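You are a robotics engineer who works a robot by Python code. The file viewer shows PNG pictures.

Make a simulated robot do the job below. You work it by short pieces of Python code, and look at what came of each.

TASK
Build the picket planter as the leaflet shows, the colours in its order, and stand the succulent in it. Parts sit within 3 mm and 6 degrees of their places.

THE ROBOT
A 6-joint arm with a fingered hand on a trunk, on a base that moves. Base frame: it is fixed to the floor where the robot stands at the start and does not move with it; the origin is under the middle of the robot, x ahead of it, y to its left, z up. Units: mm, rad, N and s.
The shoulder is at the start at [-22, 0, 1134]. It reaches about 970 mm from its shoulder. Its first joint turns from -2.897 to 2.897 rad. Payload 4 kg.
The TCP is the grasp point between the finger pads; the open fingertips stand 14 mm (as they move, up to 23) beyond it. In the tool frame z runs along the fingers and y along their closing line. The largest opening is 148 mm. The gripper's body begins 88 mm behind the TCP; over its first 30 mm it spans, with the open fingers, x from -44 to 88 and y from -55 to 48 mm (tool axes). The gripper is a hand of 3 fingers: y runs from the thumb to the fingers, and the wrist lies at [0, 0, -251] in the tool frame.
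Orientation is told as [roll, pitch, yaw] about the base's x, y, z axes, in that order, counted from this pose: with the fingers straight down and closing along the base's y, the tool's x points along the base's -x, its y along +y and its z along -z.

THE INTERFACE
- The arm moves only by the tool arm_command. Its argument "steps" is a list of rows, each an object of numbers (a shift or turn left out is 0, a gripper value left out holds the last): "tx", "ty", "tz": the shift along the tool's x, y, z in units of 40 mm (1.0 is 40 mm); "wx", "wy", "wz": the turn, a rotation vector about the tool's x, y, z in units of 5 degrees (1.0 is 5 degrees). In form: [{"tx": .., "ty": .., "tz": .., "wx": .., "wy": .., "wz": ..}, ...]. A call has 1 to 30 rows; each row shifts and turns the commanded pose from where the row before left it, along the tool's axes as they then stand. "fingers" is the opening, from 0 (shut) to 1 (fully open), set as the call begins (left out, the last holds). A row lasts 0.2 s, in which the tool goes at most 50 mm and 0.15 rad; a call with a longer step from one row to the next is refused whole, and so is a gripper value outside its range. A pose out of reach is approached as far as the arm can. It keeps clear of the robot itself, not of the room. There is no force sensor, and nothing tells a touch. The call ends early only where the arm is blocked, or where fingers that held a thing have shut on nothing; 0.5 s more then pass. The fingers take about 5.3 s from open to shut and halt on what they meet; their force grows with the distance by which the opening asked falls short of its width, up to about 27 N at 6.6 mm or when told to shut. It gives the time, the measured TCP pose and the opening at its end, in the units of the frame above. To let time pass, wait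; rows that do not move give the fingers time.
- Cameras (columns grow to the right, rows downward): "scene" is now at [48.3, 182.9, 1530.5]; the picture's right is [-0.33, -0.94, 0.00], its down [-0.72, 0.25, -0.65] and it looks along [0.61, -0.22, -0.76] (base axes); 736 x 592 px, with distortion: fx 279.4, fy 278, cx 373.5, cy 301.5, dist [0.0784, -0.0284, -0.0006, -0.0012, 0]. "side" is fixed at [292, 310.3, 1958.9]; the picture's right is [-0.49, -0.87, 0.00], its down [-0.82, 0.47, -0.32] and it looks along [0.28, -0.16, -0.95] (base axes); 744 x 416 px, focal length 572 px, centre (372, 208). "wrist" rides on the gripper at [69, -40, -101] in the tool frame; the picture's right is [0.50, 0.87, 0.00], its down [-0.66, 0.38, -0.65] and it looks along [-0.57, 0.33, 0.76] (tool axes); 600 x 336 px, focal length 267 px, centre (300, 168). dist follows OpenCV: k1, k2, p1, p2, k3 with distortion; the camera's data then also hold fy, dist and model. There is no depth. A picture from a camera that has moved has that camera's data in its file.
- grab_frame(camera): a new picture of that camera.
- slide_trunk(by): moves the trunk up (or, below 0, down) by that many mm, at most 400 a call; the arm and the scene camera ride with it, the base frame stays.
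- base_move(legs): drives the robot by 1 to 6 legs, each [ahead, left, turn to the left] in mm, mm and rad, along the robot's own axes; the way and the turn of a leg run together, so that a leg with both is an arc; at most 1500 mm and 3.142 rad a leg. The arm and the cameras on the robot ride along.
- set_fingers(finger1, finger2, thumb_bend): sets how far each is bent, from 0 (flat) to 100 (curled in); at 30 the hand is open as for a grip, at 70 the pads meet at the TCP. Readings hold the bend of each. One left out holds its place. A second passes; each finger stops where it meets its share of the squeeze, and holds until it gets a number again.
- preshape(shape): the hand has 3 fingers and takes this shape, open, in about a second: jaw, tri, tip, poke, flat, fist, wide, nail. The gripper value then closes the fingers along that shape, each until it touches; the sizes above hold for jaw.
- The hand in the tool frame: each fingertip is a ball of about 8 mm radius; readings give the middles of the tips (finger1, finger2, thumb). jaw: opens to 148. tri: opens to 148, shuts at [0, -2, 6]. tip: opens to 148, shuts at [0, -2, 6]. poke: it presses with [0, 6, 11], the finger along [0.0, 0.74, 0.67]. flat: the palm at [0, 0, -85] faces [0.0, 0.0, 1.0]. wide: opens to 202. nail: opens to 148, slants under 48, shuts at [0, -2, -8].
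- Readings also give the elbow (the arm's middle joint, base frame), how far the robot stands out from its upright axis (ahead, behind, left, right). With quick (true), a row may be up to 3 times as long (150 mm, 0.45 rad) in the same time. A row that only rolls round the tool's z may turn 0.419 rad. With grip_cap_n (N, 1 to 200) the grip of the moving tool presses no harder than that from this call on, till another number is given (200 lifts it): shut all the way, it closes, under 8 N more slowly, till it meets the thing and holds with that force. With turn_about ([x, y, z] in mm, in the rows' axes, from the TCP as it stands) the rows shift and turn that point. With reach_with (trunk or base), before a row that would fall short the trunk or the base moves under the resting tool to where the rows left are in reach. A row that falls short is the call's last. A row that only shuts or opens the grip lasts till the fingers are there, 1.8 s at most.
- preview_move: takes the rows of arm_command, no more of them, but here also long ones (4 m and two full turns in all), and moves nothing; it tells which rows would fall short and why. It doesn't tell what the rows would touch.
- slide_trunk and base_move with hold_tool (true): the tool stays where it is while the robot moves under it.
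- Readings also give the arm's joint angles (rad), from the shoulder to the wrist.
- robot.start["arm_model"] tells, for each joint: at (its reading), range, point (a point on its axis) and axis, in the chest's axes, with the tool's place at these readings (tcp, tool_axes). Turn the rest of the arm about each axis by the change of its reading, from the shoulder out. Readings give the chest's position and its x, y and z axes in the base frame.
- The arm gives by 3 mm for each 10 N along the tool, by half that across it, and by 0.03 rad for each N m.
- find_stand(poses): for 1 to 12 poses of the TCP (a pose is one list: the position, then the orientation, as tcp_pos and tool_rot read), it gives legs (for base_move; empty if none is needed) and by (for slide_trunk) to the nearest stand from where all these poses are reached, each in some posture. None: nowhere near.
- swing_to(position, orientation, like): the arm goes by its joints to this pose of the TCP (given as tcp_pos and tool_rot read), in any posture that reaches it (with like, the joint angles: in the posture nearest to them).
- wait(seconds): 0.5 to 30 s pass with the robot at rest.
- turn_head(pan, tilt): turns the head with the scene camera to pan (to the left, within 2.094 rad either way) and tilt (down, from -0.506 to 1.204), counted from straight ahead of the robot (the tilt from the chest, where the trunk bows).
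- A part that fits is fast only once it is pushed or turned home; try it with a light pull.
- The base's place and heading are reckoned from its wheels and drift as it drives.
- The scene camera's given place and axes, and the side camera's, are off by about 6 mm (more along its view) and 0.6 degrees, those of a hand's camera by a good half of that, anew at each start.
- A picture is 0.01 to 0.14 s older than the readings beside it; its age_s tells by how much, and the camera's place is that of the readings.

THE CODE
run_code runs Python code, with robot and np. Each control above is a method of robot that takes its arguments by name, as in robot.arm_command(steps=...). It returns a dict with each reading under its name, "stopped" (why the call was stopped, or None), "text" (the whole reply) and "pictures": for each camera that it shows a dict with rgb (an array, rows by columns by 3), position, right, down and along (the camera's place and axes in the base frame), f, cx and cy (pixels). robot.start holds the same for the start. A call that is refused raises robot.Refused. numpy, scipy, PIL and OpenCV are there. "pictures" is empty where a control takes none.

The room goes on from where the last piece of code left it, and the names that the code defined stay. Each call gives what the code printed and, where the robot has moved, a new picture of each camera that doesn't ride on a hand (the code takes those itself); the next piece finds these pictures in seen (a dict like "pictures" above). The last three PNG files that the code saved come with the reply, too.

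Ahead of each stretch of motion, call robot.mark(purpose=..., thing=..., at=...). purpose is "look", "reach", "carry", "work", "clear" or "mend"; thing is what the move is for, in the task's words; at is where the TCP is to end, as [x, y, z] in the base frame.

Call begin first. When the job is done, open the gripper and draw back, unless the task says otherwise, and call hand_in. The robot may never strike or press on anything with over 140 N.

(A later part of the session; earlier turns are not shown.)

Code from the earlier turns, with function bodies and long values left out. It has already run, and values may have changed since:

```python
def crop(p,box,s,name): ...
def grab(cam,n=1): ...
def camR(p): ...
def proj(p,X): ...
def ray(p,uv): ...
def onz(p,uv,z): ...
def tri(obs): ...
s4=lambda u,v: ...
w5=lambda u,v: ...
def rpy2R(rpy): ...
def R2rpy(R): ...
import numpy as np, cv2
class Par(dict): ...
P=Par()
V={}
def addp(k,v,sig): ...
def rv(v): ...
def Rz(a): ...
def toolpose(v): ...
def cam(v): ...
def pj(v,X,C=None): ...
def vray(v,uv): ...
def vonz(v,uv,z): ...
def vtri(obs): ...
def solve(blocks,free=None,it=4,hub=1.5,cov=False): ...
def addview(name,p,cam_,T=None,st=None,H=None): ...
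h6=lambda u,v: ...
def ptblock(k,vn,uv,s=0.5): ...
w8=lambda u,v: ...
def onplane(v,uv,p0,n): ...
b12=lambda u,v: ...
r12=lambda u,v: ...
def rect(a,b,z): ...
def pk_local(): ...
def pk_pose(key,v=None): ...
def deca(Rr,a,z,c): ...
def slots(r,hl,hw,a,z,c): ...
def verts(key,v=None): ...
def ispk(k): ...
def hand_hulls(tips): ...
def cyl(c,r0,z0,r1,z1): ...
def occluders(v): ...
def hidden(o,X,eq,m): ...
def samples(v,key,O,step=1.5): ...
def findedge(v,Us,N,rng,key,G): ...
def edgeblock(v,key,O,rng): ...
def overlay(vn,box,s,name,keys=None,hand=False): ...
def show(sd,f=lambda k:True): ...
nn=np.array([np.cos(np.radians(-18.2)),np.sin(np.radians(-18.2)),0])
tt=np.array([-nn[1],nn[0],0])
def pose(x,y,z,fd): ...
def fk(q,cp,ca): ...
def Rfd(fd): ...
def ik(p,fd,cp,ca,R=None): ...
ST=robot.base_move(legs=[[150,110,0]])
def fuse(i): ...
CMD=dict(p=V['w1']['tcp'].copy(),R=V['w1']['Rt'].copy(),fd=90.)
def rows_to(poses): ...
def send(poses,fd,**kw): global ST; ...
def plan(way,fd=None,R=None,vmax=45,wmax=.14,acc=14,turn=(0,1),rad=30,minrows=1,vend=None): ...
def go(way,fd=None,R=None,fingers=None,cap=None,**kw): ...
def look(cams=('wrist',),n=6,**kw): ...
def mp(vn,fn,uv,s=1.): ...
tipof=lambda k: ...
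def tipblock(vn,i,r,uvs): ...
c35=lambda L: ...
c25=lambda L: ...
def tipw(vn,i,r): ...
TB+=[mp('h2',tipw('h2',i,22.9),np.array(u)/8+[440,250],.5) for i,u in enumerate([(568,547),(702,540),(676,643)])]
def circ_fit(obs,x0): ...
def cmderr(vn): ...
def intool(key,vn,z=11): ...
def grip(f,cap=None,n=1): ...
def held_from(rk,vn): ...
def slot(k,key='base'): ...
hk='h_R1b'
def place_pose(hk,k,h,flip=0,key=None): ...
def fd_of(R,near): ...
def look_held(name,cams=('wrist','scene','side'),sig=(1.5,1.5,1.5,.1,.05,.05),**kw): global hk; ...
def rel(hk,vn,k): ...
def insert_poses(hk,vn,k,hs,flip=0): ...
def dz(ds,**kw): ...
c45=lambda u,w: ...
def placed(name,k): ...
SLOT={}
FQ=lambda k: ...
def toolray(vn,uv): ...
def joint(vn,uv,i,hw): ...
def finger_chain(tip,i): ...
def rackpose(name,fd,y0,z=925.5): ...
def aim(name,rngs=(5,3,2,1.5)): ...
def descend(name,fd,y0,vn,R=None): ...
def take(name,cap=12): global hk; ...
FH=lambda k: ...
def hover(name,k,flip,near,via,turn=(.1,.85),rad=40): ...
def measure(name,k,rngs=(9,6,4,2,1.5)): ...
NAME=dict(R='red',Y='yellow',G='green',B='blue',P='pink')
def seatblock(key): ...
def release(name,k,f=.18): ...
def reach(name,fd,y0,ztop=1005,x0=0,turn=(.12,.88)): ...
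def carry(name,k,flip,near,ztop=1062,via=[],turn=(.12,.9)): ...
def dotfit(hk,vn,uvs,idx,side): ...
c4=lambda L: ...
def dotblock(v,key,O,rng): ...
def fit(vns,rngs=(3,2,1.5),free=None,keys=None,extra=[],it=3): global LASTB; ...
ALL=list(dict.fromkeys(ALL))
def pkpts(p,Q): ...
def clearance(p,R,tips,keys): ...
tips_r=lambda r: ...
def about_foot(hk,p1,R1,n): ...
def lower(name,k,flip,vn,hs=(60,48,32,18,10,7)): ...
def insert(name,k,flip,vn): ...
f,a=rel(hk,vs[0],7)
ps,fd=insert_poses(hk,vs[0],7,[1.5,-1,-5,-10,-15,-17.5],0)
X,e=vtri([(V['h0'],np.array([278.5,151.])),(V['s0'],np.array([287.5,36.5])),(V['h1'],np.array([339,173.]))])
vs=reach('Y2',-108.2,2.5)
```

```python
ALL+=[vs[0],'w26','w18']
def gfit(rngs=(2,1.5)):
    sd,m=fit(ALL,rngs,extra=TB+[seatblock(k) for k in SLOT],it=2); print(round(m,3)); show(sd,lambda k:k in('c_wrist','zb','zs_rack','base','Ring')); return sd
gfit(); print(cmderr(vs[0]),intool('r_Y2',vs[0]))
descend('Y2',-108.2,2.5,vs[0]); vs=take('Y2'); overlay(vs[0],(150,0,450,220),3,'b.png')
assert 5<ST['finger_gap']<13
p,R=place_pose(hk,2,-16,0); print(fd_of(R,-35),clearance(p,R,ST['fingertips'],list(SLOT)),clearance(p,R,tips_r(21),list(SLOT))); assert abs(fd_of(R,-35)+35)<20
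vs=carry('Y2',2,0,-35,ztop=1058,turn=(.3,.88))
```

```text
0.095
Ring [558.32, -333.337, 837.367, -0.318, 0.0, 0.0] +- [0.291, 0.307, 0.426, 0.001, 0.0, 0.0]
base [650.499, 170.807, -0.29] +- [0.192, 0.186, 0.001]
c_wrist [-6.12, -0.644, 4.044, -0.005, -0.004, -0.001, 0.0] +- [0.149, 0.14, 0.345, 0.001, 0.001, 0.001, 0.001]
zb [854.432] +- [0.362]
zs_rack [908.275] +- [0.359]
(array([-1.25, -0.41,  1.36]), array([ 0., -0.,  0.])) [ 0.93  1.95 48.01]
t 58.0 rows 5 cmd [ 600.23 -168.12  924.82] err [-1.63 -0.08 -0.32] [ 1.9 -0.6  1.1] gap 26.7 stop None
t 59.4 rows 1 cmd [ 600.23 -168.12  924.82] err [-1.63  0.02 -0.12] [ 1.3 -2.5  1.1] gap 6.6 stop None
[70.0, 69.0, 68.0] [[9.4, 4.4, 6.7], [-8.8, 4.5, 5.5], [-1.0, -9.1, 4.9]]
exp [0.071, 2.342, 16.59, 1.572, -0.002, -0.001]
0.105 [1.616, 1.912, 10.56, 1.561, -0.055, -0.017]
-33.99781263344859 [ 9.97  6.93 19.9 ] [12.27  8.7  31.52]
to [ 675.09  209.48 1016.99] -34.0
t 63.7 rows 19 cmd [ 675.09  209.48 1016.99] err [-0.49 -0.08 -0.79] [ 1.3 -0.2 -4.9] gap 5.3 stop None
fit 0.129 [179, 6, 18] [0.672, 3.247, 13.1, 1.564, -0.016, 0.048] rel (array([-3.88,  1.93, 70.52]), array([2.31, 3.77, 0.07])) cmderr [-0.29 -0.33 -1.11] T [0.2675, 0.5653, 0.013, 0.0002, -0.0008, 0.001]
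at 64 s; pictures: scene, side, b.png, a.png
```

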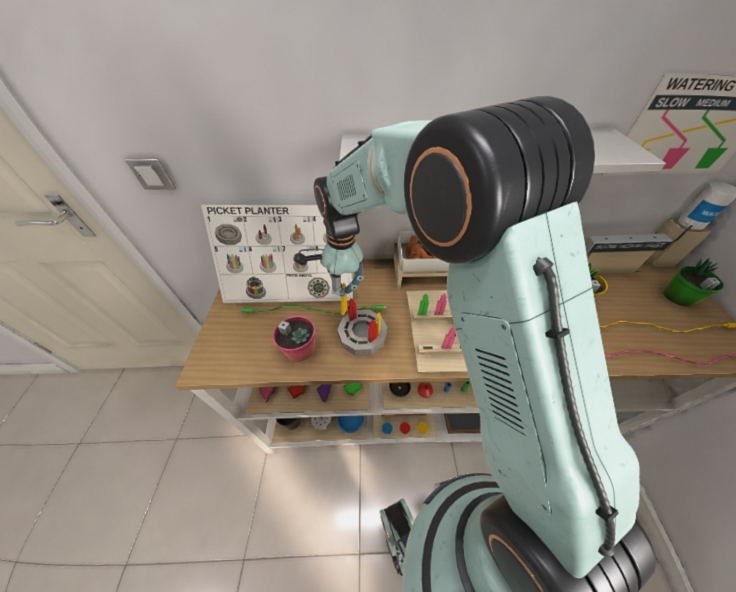

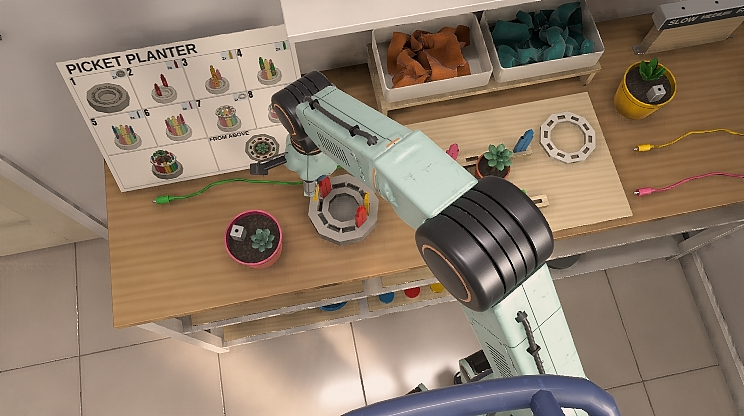

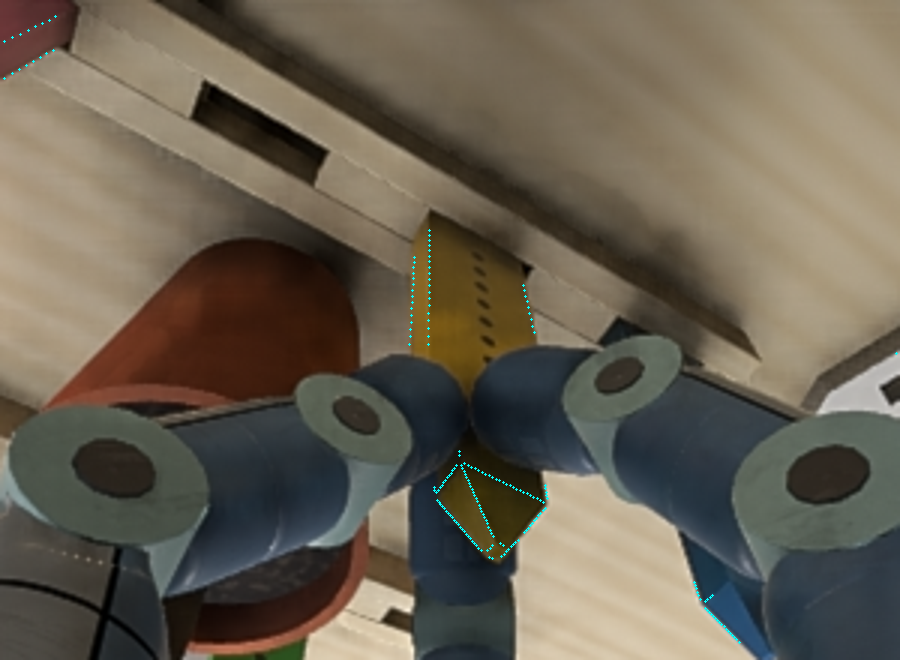

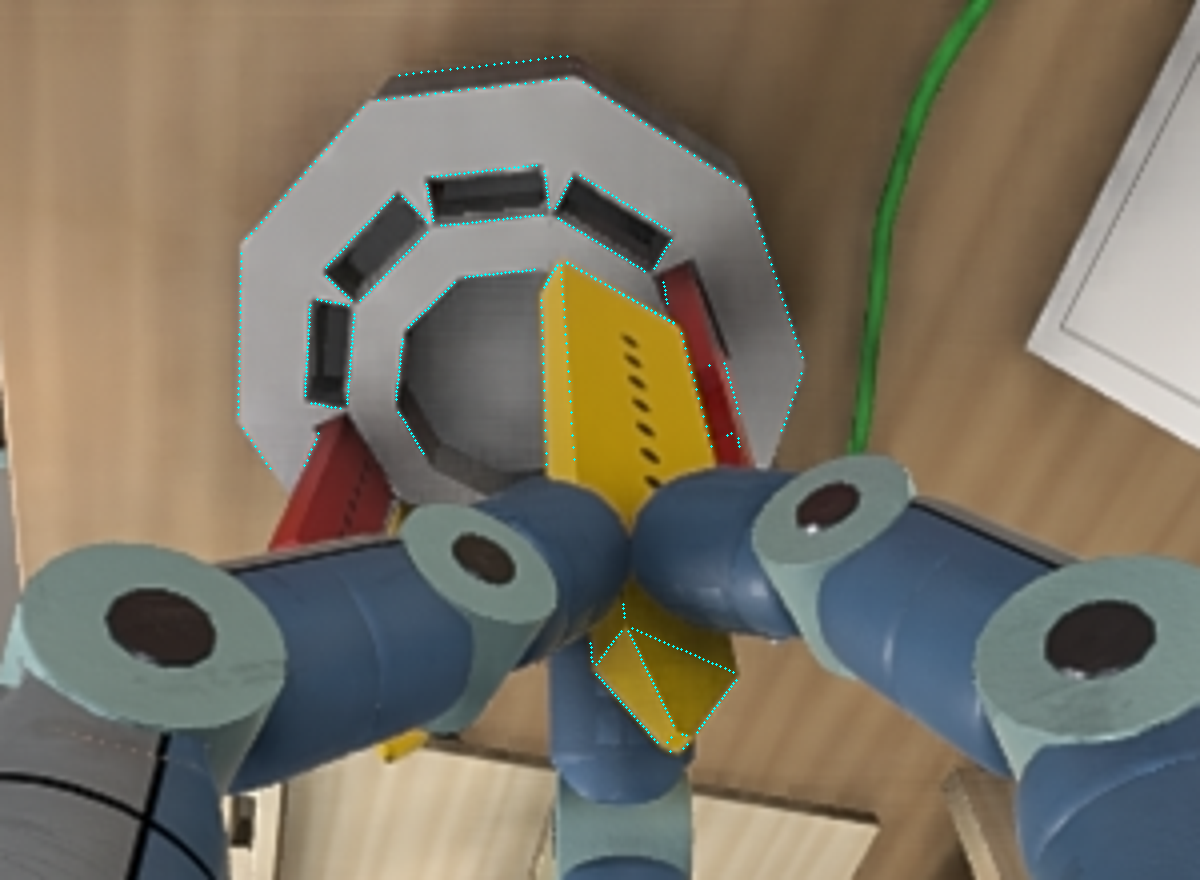

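```python
def seat(name,k,flip,vs):
    vs=lower(name,k,flip,vs[0],(68,60,46,30,16,8,6)); overlay(vs[0],(150,0,450,220),3,'b.png')
    f,a=rel(hk,vs[0],k); assert np.abs(f[:2]).max()<2.2 and np.abs(a).max()<3
    return insert(name,k,flip,vs[0])
vs=seat('Y2',2,0,vs)
```

```text
t 65.4 rows 7 cmd [674.28 212.04 952.31] err [-0.68  0.96 -2.01] [ 0.7 -0.8 -3.4] gap 4.2 stop None
fit 0.169 [177, 6, 8] [0.598, 3.546, 13.253, 1.542, -0.006, 0.033] rel (array([1.46, 1.21, 5.72]), array([ 0.56, -0.75, -1.23])) cmderr [ 0.2   0.11 -1.03] T [0.8947, -0.4086, 0.769, 0.0003, 0.0034, 0.0019]
t 67.5 rows 8 cmd [673.89 211.85 928.96] err [0.61 0.55 2.24] [-2.7 -0.2 -6.2] gap 5.4 stop None
fit 0.153 [117, 6] [0.559, 3.504, 12.932, 1.543, -0.005, 0.035] rel (array([  0.07,  -0.01, -14.82]), array([ 0.06, -0.05, -0.15])) cmderr [0.15 0.03 1.53] T [-0.0126, 0.6849, -0.8116, 0.0021, -0.001, 0.0017]
at 67 s; pictures: scene, side, b.png, a.png
```

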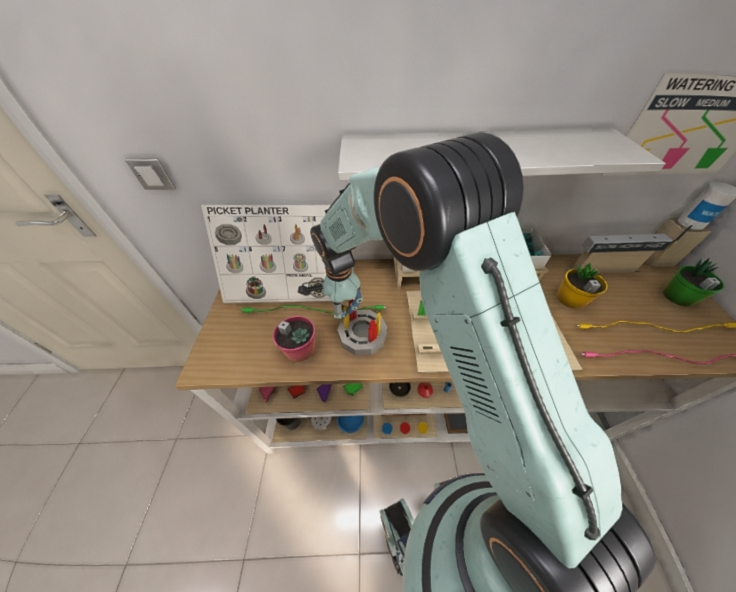

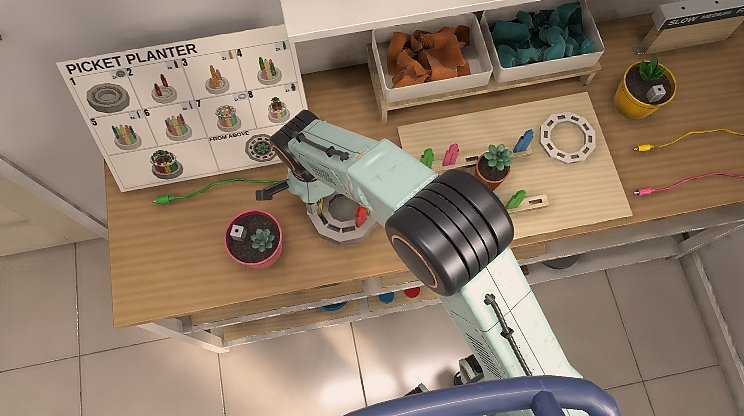

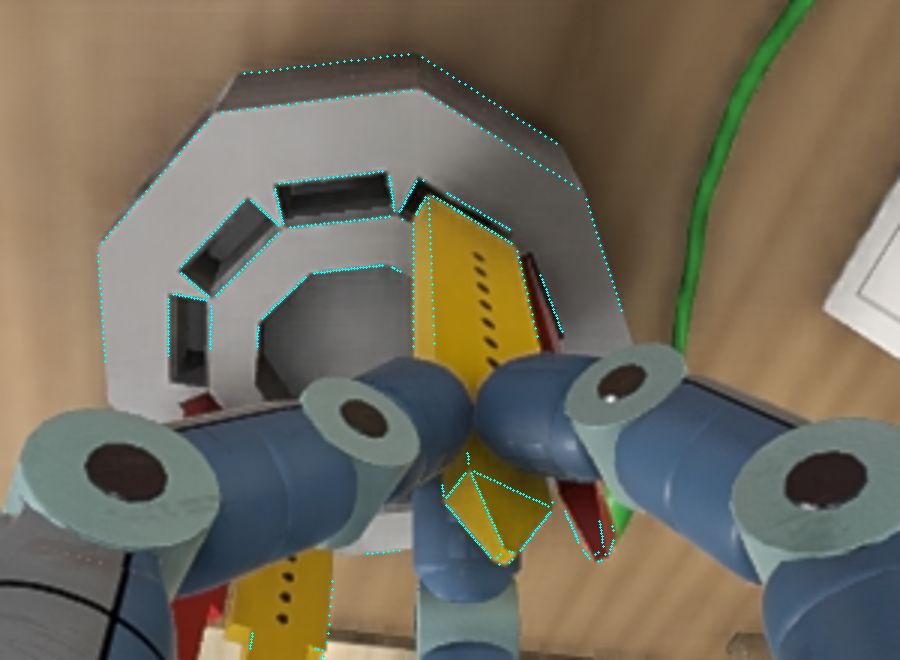

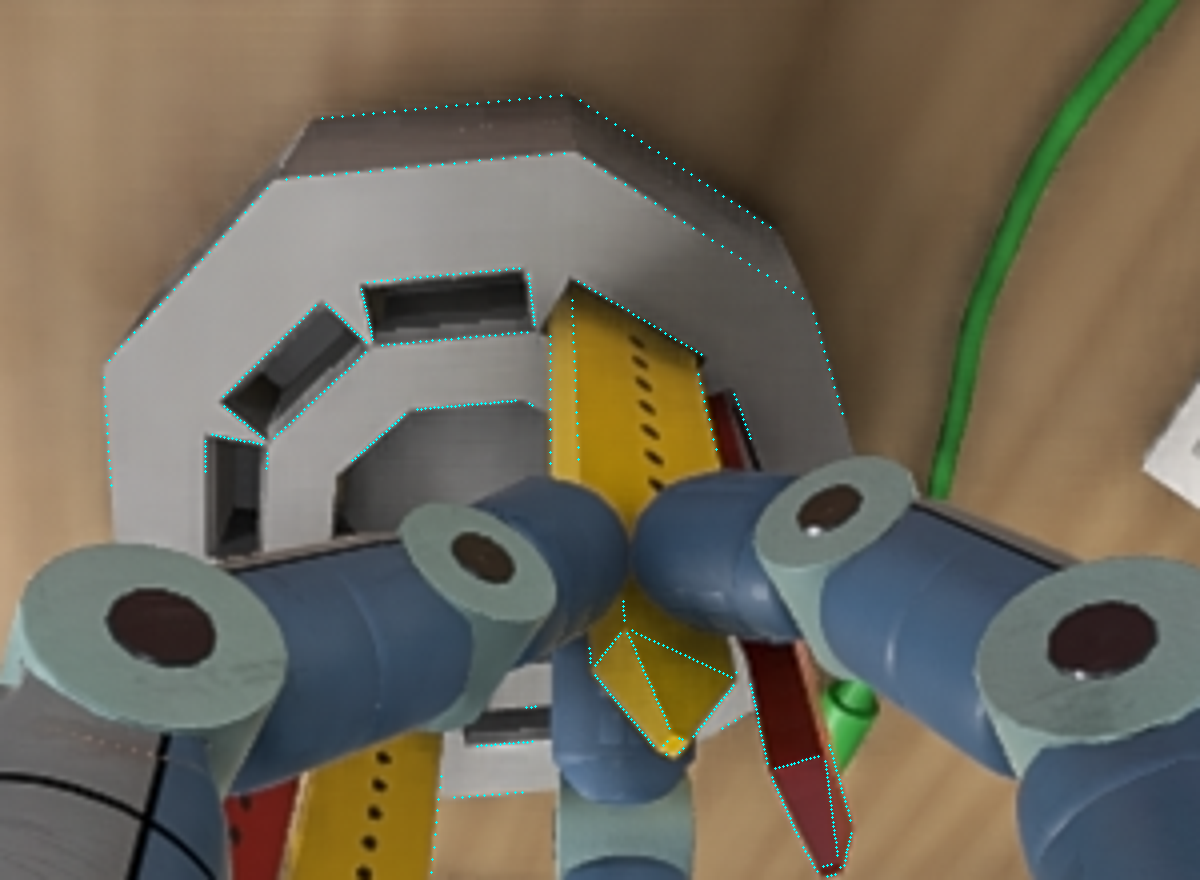

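```python
ALL+=['w29','w30']
vr=release('Y2',2); ALL+=[vr[0]]
assert rel('p_Y2',vr[0],2)[0][2]<-14.5
vs=reach('G2',-18.2,-3.6)
def descend(name,fd,y0,vn,z=925.5):
    tg,Rr=rackpose(name,fd,y0,z); e,_=cmderr(vn); tg=tg-e*[.8,.8,0]+[0,0,.5]
    go([[tg[0],tg[1],952],tg],vmax=24,acc=9,rad=8)
descend('G2',-18.2,-3.6,vs[0],906); vs=take('G2'); overlay(vs[0],(150,0,450,260),3,'b.png')
```

```text
t 68.6 rows 1 cmd [673.89 211.85 928.96] err [0.21 0.25 0.44] [-1.3  0.1 -5.2] gap 26.6 stop None
[63.0, 63.0, 63.0] [[17.8, 11.1, 6.5], [-19.7, 11.3, 6.2], [-0.8, -20.7, 5.9]]
seated 0.202 (array([  0.01,   0.06, -14.91]), array([-0.51, -0.23,  0.05])) T [-0.6575, 0.2683, -0.6181, 0.0026, 0.001, 0.0036]
t 71.3 rows 11 cmd [649.89 -23.62 966.  ] err [-0.09  0.82  1.3 ] [-1.3 -0.6  0.4] gap 26.5 stop None
fit 0.101 [646.564, -22.526, -0.022, -1.894, 0.001, 0.002] [-0.62 -0.01 -0.02] in tool [ 0.17 -3.04 46.72]
t 72.8 rows 6 cmd [650.47 -23.65 906.5 ] err [-0.97  0.75 -1.6 ] [ 1.9 -0.6  0.4] gap 26.5 stop None
t 74.3 rows 1 cmd [650.47 -23.65 906.5 ] err [-1.17  0.75 -1.3 ] [ 1.9 -0.6  0.4] gap 10.8 stop None
[71.0, 71.0, 67.0] [[6.2, 6.1, 4.0], [-6.6, 6.0, 3.0], [0.2, -12.2, 4.8]]
exp [0.204, -2.569, -2.299, -0.005, 0.002, 0.0]
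0.1 [0.504, -3.383, -4.124, -0.002, 0.017, 0.001]
at 74 s; pictures: scene, side, c.png, a.png, b.png
```

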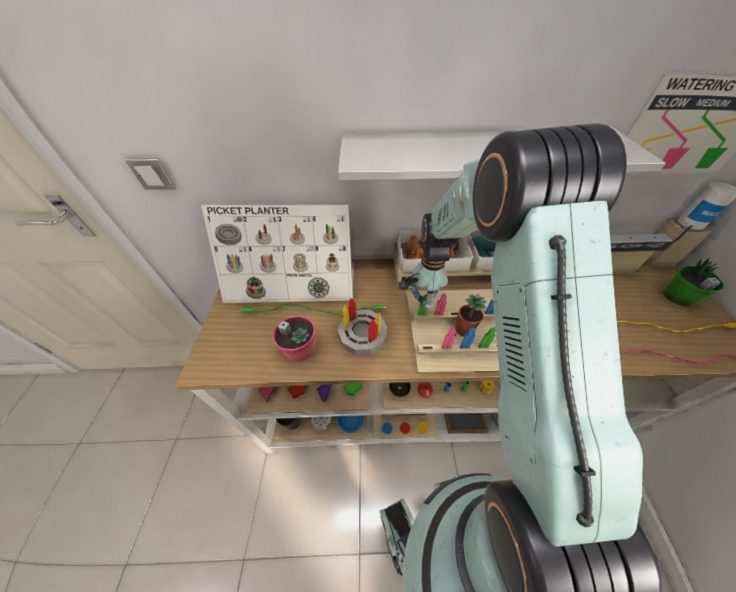

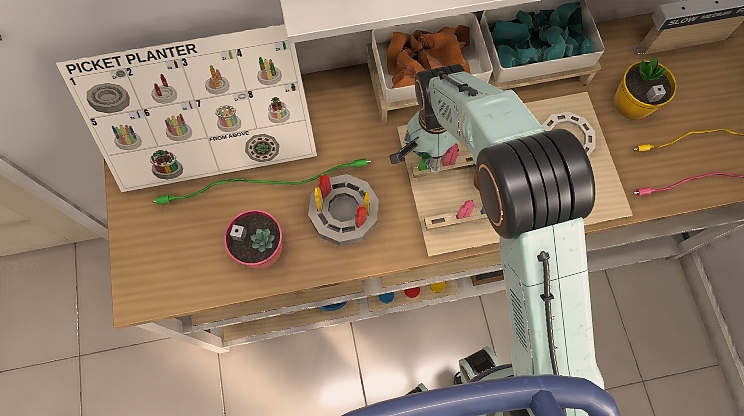

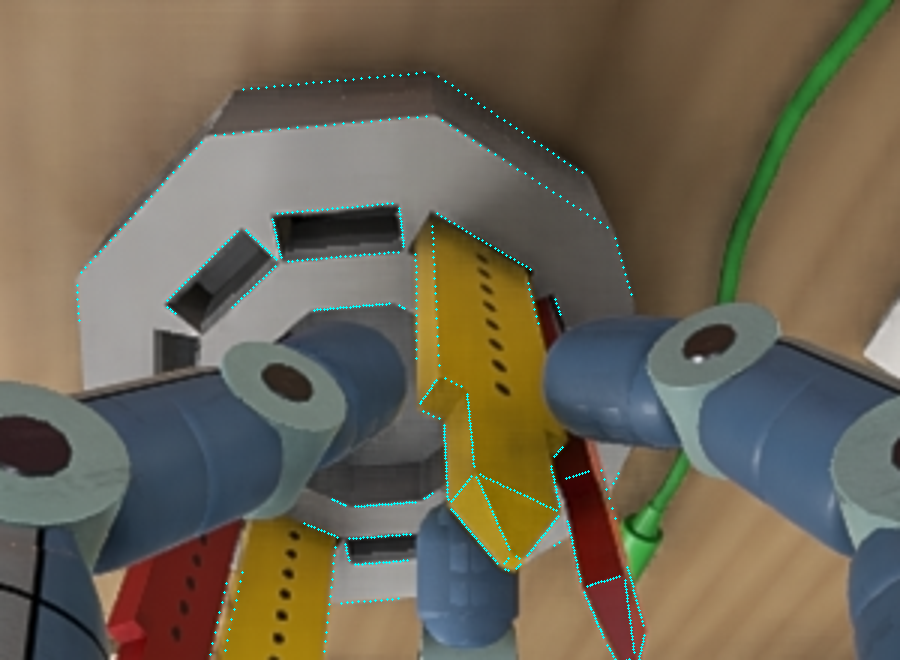

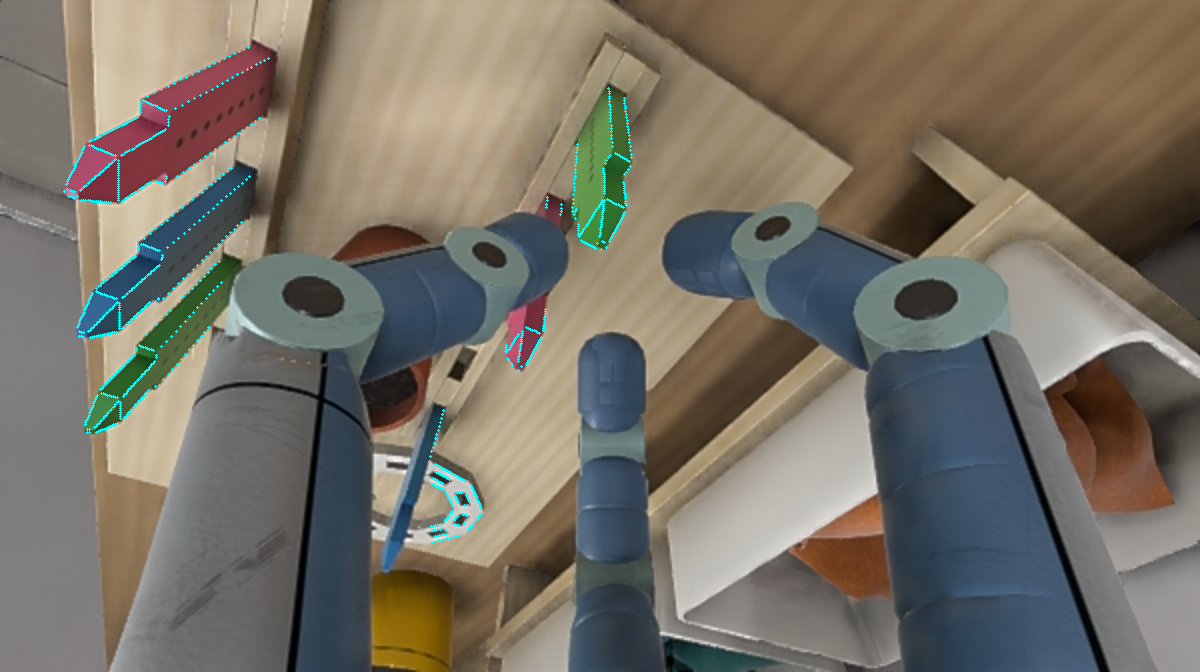

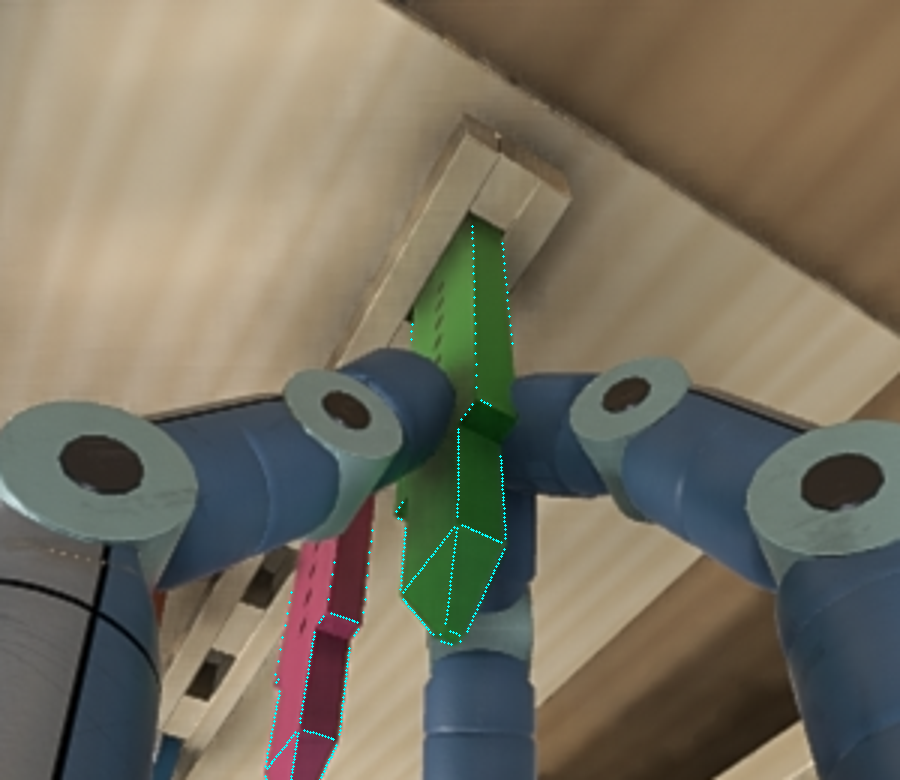

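```python
ALL+=['w33']
def carry(name,k,flip,near,clear=962,via=[],turn=(.12,.9),rad=30):
    p,R=place_pose(hk,k,74,flip); fd=fd_of(R,near); print('to',p,round(fd,1)); L=78+P[hk][2]
    q,Q=place_pose(hk,k,-16,flip); print('clearance',clearance(q,Q,ST['fingertips'],list(SLOT)),clearance(q,Q,tips_r(21),list(SLOT)))
    assert abs(fd-near)<20
    robot.mark(purpose='carry',thing=NAME[name[0]]+' picket',at=list(q))
    go([[*CMD['p'][:2],clear+L]]+via+[[*p[:2],976+L],p],fd=fd,R=R,rad=rad,turn=turn,acc=11)
    return measure(name,k,(12,8,5,3,1.5))
vs=carry('G2',8,0,-89,clear=945,turn=(.15,.88))
```

```text
to [ 651.26  119.49 1002.33] -88.5
clearance [17.68  3.89  7.95] [30.23  4.91 12.13]
t 77.8 rows 15 cmd [ 651.26  119.49 1002.33] err [-0.36  0.31  0.07] [ 5.1 -0.9  1.1] gap 9.7 stop None
fit 0.104 [182, 3, 12] [0.184, -4.894, -3.39, 0.001, 0.045, 0.005] rel (array([ 0.45,  0.08, 72.81]), array([1.4 , 0.27, 0.09])) cmderr [-0.5   0.3  -0.53] T [0.6514, 1.095, -0.4123, -0.001, -0.0005, -0.0015]
at 78 s; pictures: scene, side, a.png
```

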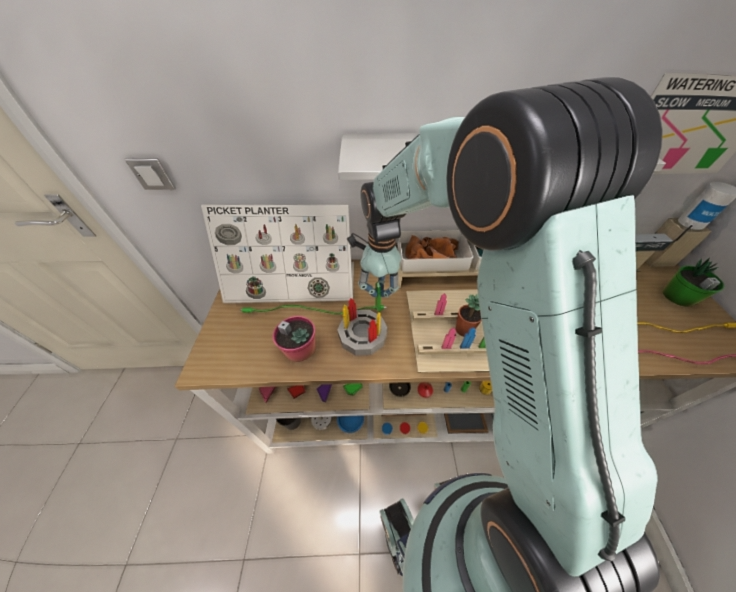

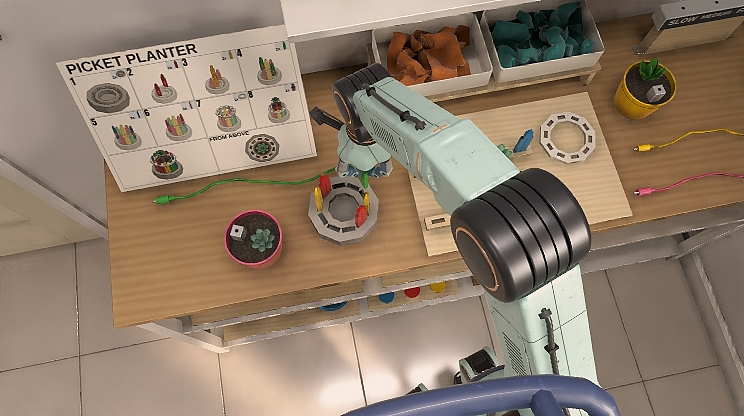

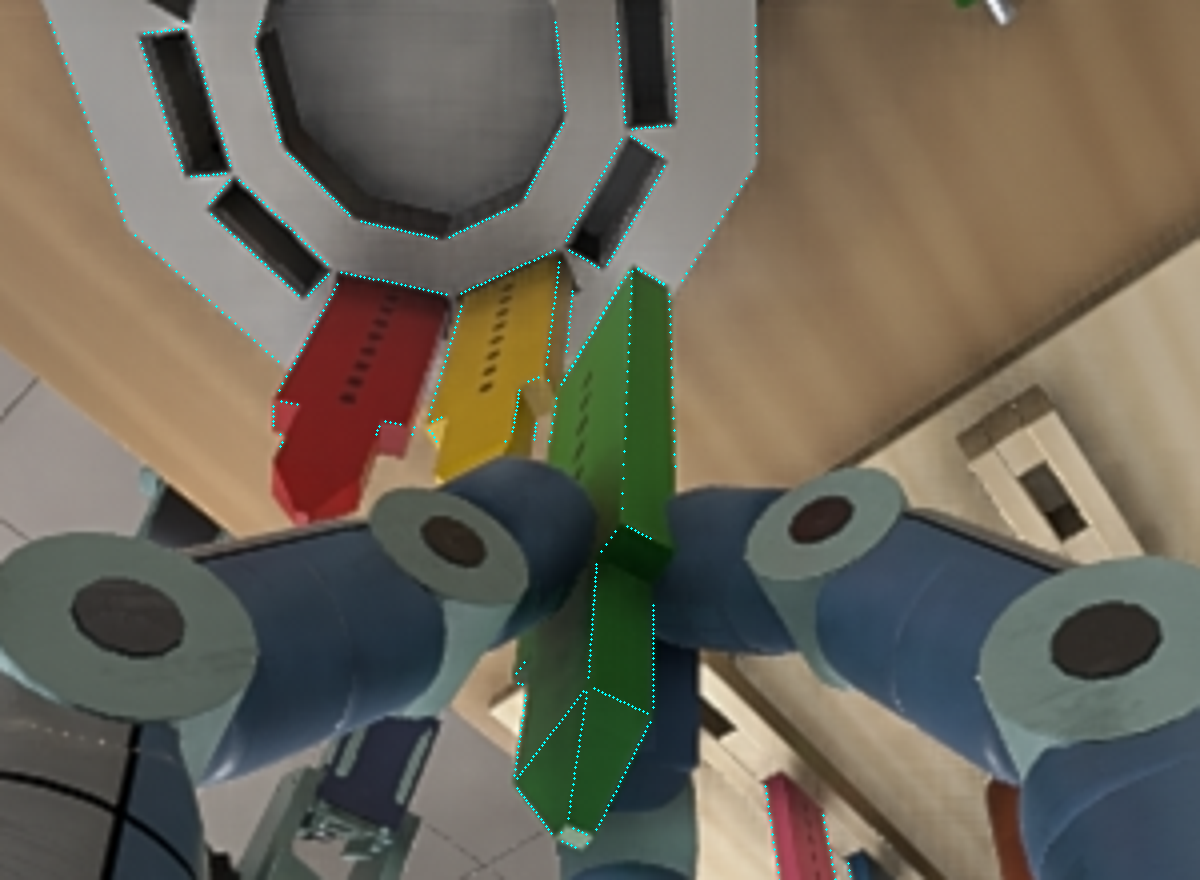

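```python
ALL+=[vs[0]]
vs=seat('G2',8,0,vs)
```

```text
t 79.5 rows 7 cmd [651.99 117.83 935.32] err [-0.29  0.27 -1.32] [-2.  -4.2  1.3] gap 9.7 stop None
fit 0.107 [155, 3] [0.092, -4.883, -3.166, -0.004, 0.042, 0.008] rel (array([-0.09, -0.13,  6.09]), array([ 0.15,  0.27, -0.16])) cmderr [-0.57  0.55 -0.08] T [-0.0918, 0.3631, 1.1942, -0.0002, 0.0017, -0.0]
t 81.3 rows 8 cmd [652.16 117.62 911.7 ] err [-0.86  0.28  1.6 ] [ 0.9  0.1 -0.4] gap 9.8 stop None
fit 0.127 [98] [0.133, -4.952, -3.521, -0.007, 0.043, 0.003] rel (array([  0.57,   0.26, -15.86]), array([-0.01, -0.61, -0.37])) cmderr [-0.27  0.11  1.21] T [0.6612, 0.3349, -0.1467, -0.0006, 0.0042, -0.0016]
at 81 s; pictures: scene, side, b.png, a.png
```

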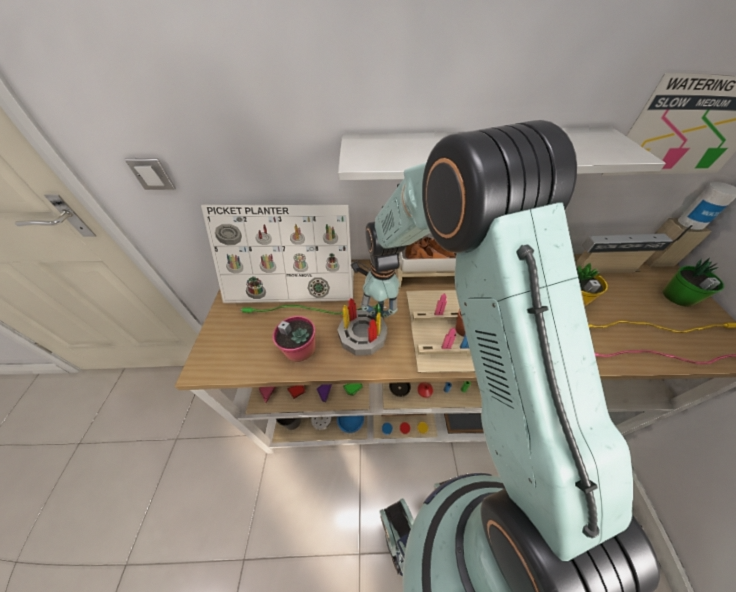

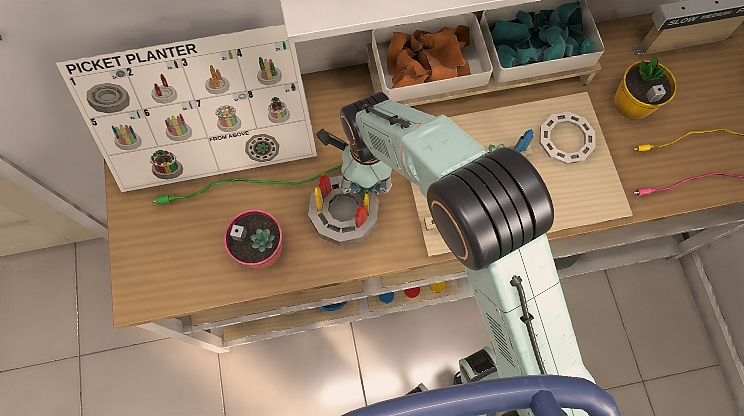

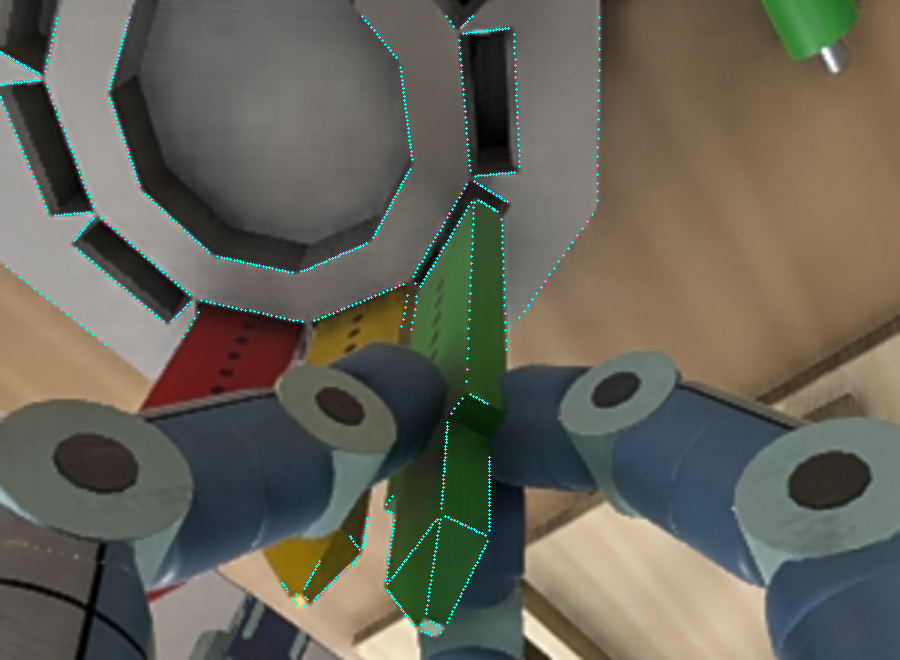

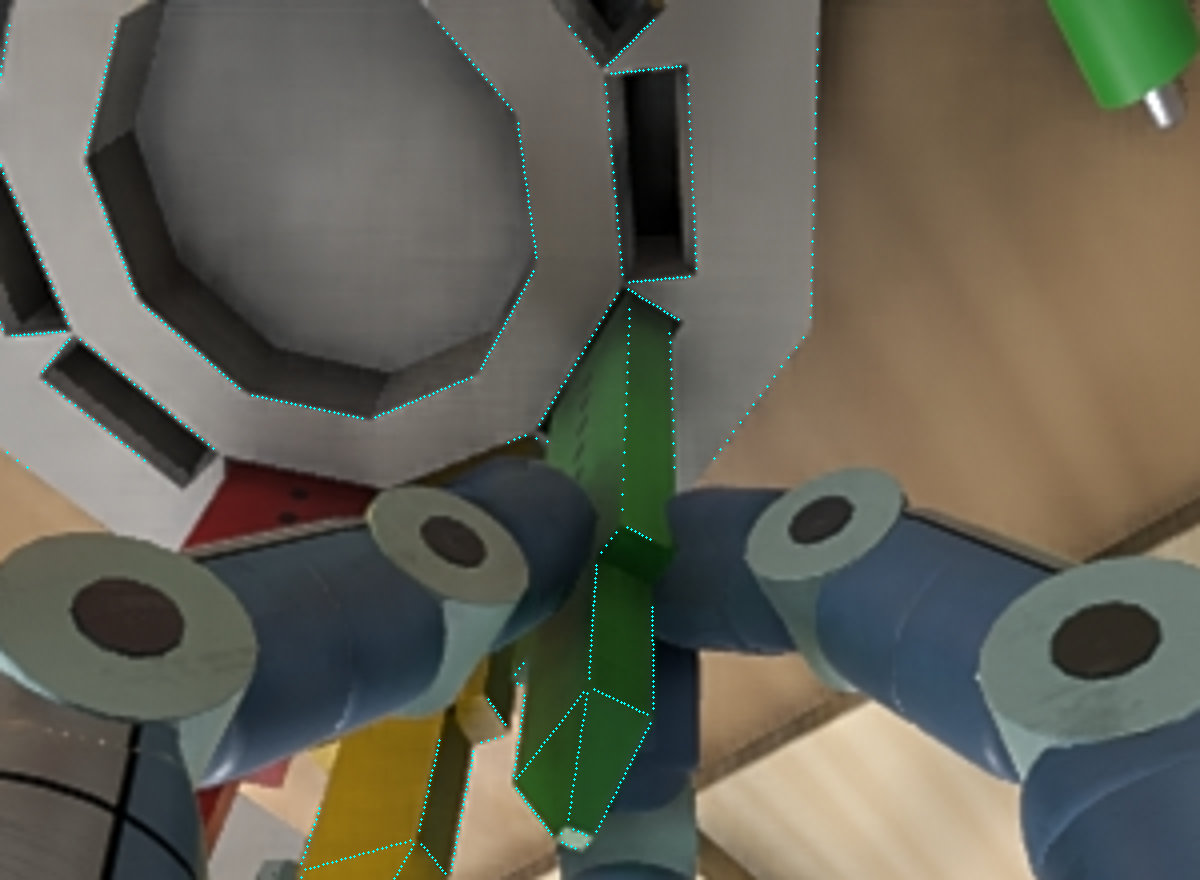

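```python
vr=release('G2',8); ALL+=[vr[0]]
assert rel('p_G2',vr[0],8)[0][2]<-14.5
def fetch(name,fd,kind,ztop=1005):
    global hk
    tg,R=rackpose(name,fd,*((2.5,925.5) if kind=='C' else (-3.8,906))); tg=tg+[.6,-.1,.5]
    robot.mark(purpose='reach',thing=NAME[name[0]]+' picket',at=list(tg))
    a=ztop-CMD['p'][2]; b=ztop-tg[2]; L=a+b+np.linalg.norm((tg-CMD['p'])[:2])-25
    go([[*CMD['p'][:2],ztop],[*tg[:2],ztop],[*tg[:2],955],tg],fd=fd,R=R,turn=((968-CMD['p'][2])/L,1-(985-tg[2])/L),rad=30,acc=10)
    vs=look(); sd,m=fit(vs,(5,3,2,1.5),free=lambda k:k[:2]=='T_'); it=intool('r_'+name,vs[0]); print('in tool',it,round(m,3))
    assert abs(it[0])<1.8 and abs(it[1]-(2.5 if kind=='C' else -3.8))<2
    vs=take(name); overlay(vs[0],(150,0,450,260),2.5,'b.png'); assert 4<ST['finger_gap']<13
    s=np.sign(P[hk][3]); hk=hk+'x'; addp(hk,[.5,3.5,13.5,s*1.555,0,s*.042] if kind=='C' else [.1,-4.8,-3.4,0,.043,0],1)
fetch('G1',-108.2,'C')
vs=carry('G1',3,0,1,clear=975,turn=(.15,.88))
```

```text
t 82.5 rows 1 cmd [652.16 117.62 911.7 ] err [-1.56  0.38 -0.4 ] [ 0.9  2.1 -0.4] gap 27.8 stop None
[63.0, 63.0, 62.0] [[18.6, 10.5, 6.1], [-18.0, 9.8, 5.8], [-0.3, -22.2, 6.2]]
seated 0.125 (array([  0.24,   0.15, -16.23]), array([-0.13, -0.23, -0.1 ])) T [0.4234, 0.2091, -0.2143, -0.0001, 0.0029, -0.001]
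t 85.8 rows 15 cmd [ 485.75 -131.53  926.  ] err [-0.25 -0.87 -0.9 ] [ 0.6  5.1 -2.9] gap 27.1 stop None
in tool [0.31 2.12 6.58] 0.151
t 87.5 rows 1 cmd [ 485.75 -131.53  926.  ] err [-0.25 -0.87 -0.6 ] [-0.   3.2 -2.9] gap 5.0 stop None
[69.0, 70.0, 70.0] [[9.0, 4.9, 5.2], [-7.4, 3.7, 4.7], [0.1, -6.5, 3.2]]
exp [0.249, 1.034, 16.86, 1.575, 0.003, -0.002]
0.138 [5.25, 1.161, 20.909, 2.054, -0.041, -0.1]
to [ 645.28  218.15 1019.85] 2.3
clearance [12.53  9.63 20.03] [14.23  9.6  33.34]
t 92.2 rows 21 cmd [ 645.28  218.15 1019.85] err [-0.18  1.05 -0.25] [-1.4  0.9 -5.6] gap 5.1 stop None
fit 0.14 [142, 6, 14] [1.262, 5.978, 13.197, 1.557, -0.01, 0.049] rel (array([ 1.33,  0.55, 74.07]), array([-0.63,  0.49, -0.17])) cmderr [-0.44  0.64 -0.33] T [-0.1159, 0.2382, -0.4647, 0.0009, 0.0003, 0.0007]
at 92 s; pictures: scene, side, c.png, b.png, a.png
```

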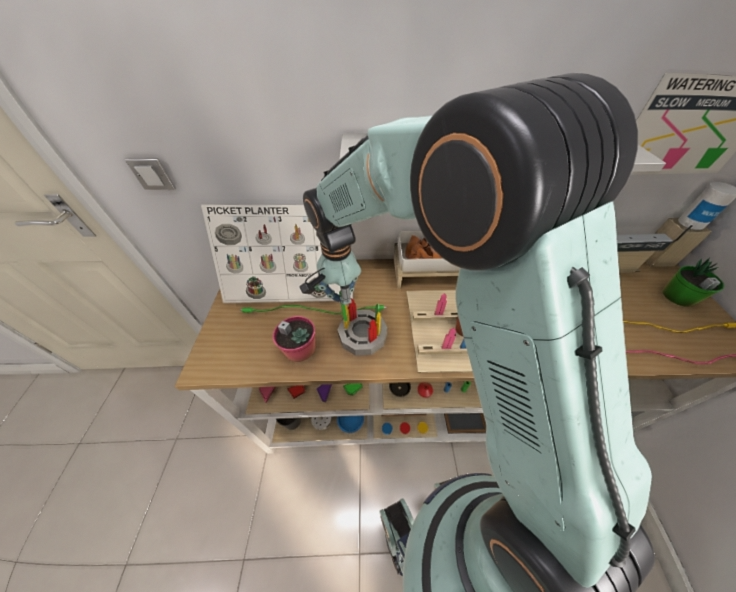

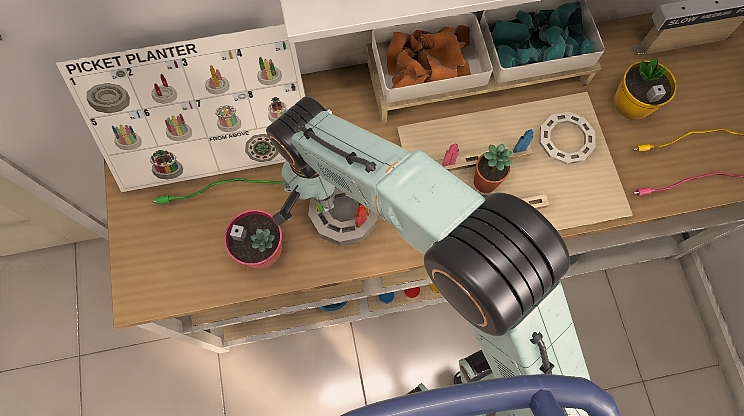

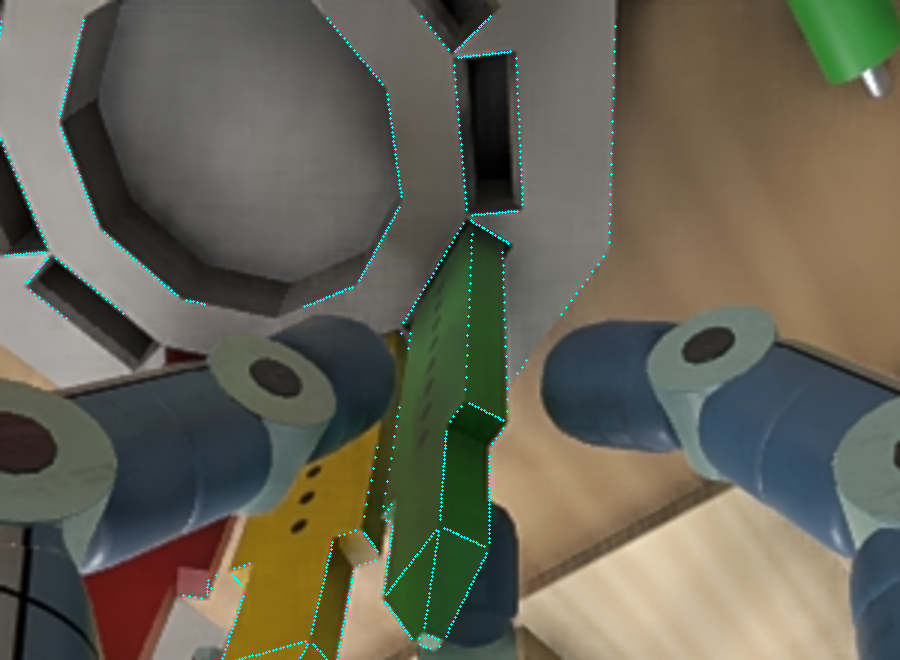

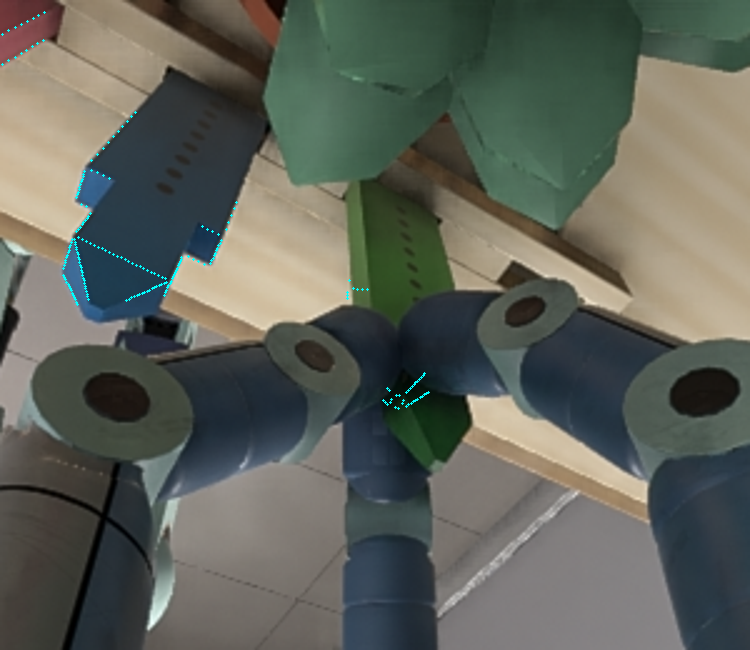

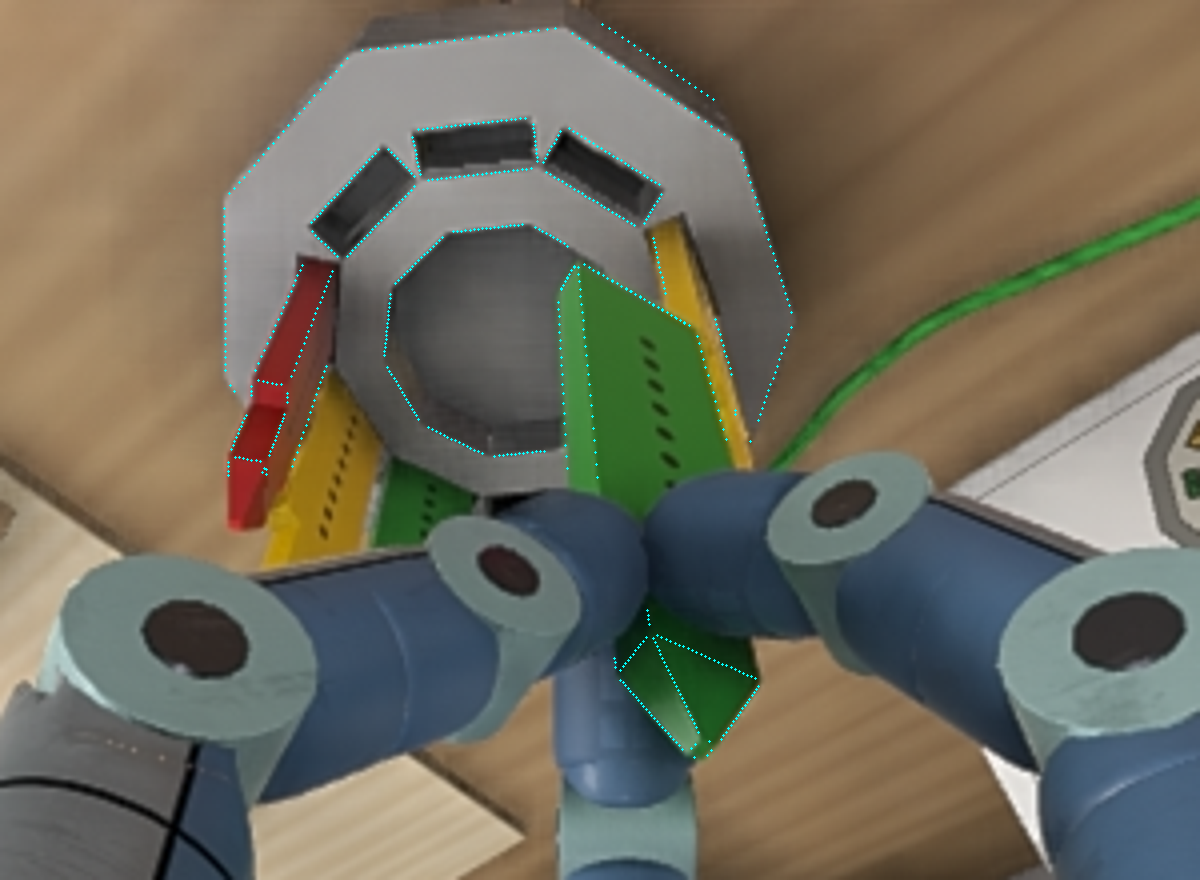

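```python
ALL+=[vs[0]]
vs=seat('G1',3,0,vs)
```

```text
t 94.1 rows 7 cmd [643.12 216.65 951.65] err [-0.62  0.45 -1.15] [-1.8 -0.3 -7.2] gap 4.7 stop None
fit 0.143 [145, 6, 6] [0.85, 6.216, 13.891, 1.559, 0.002, 0.054] rel (array([-0.07, -0.26,  4.66]), array([ 0.73,  0.31, -0.01])) cmderr [-0.26 -0.32 -0.93] T [0.5578, -0.0994, 0.4256, 0.0017, 0.0011, 0.001]
t 96.0 rows 8 cmd [642.6  217.99 929.28] err [ 0.4  -1.09  1.62] [-0.4 -0.4 -5.7] gap 4.7 stop None
fit 0.143 [84, 6] [0.972, 6.349, 13.642, 1.566, 0.004, 0.057] rel (array([  0.41,  -0.06, -15.4 ]), array([0.28, 0.15, 0.35])) cmderr [ 0.29 -0.85  1.1 ] T [-0.2127, 0.5433, -0.6545, 0.0031, 0.0011, 0.001]
at 96 s; pictures: scene, side, b.png, a.png
```

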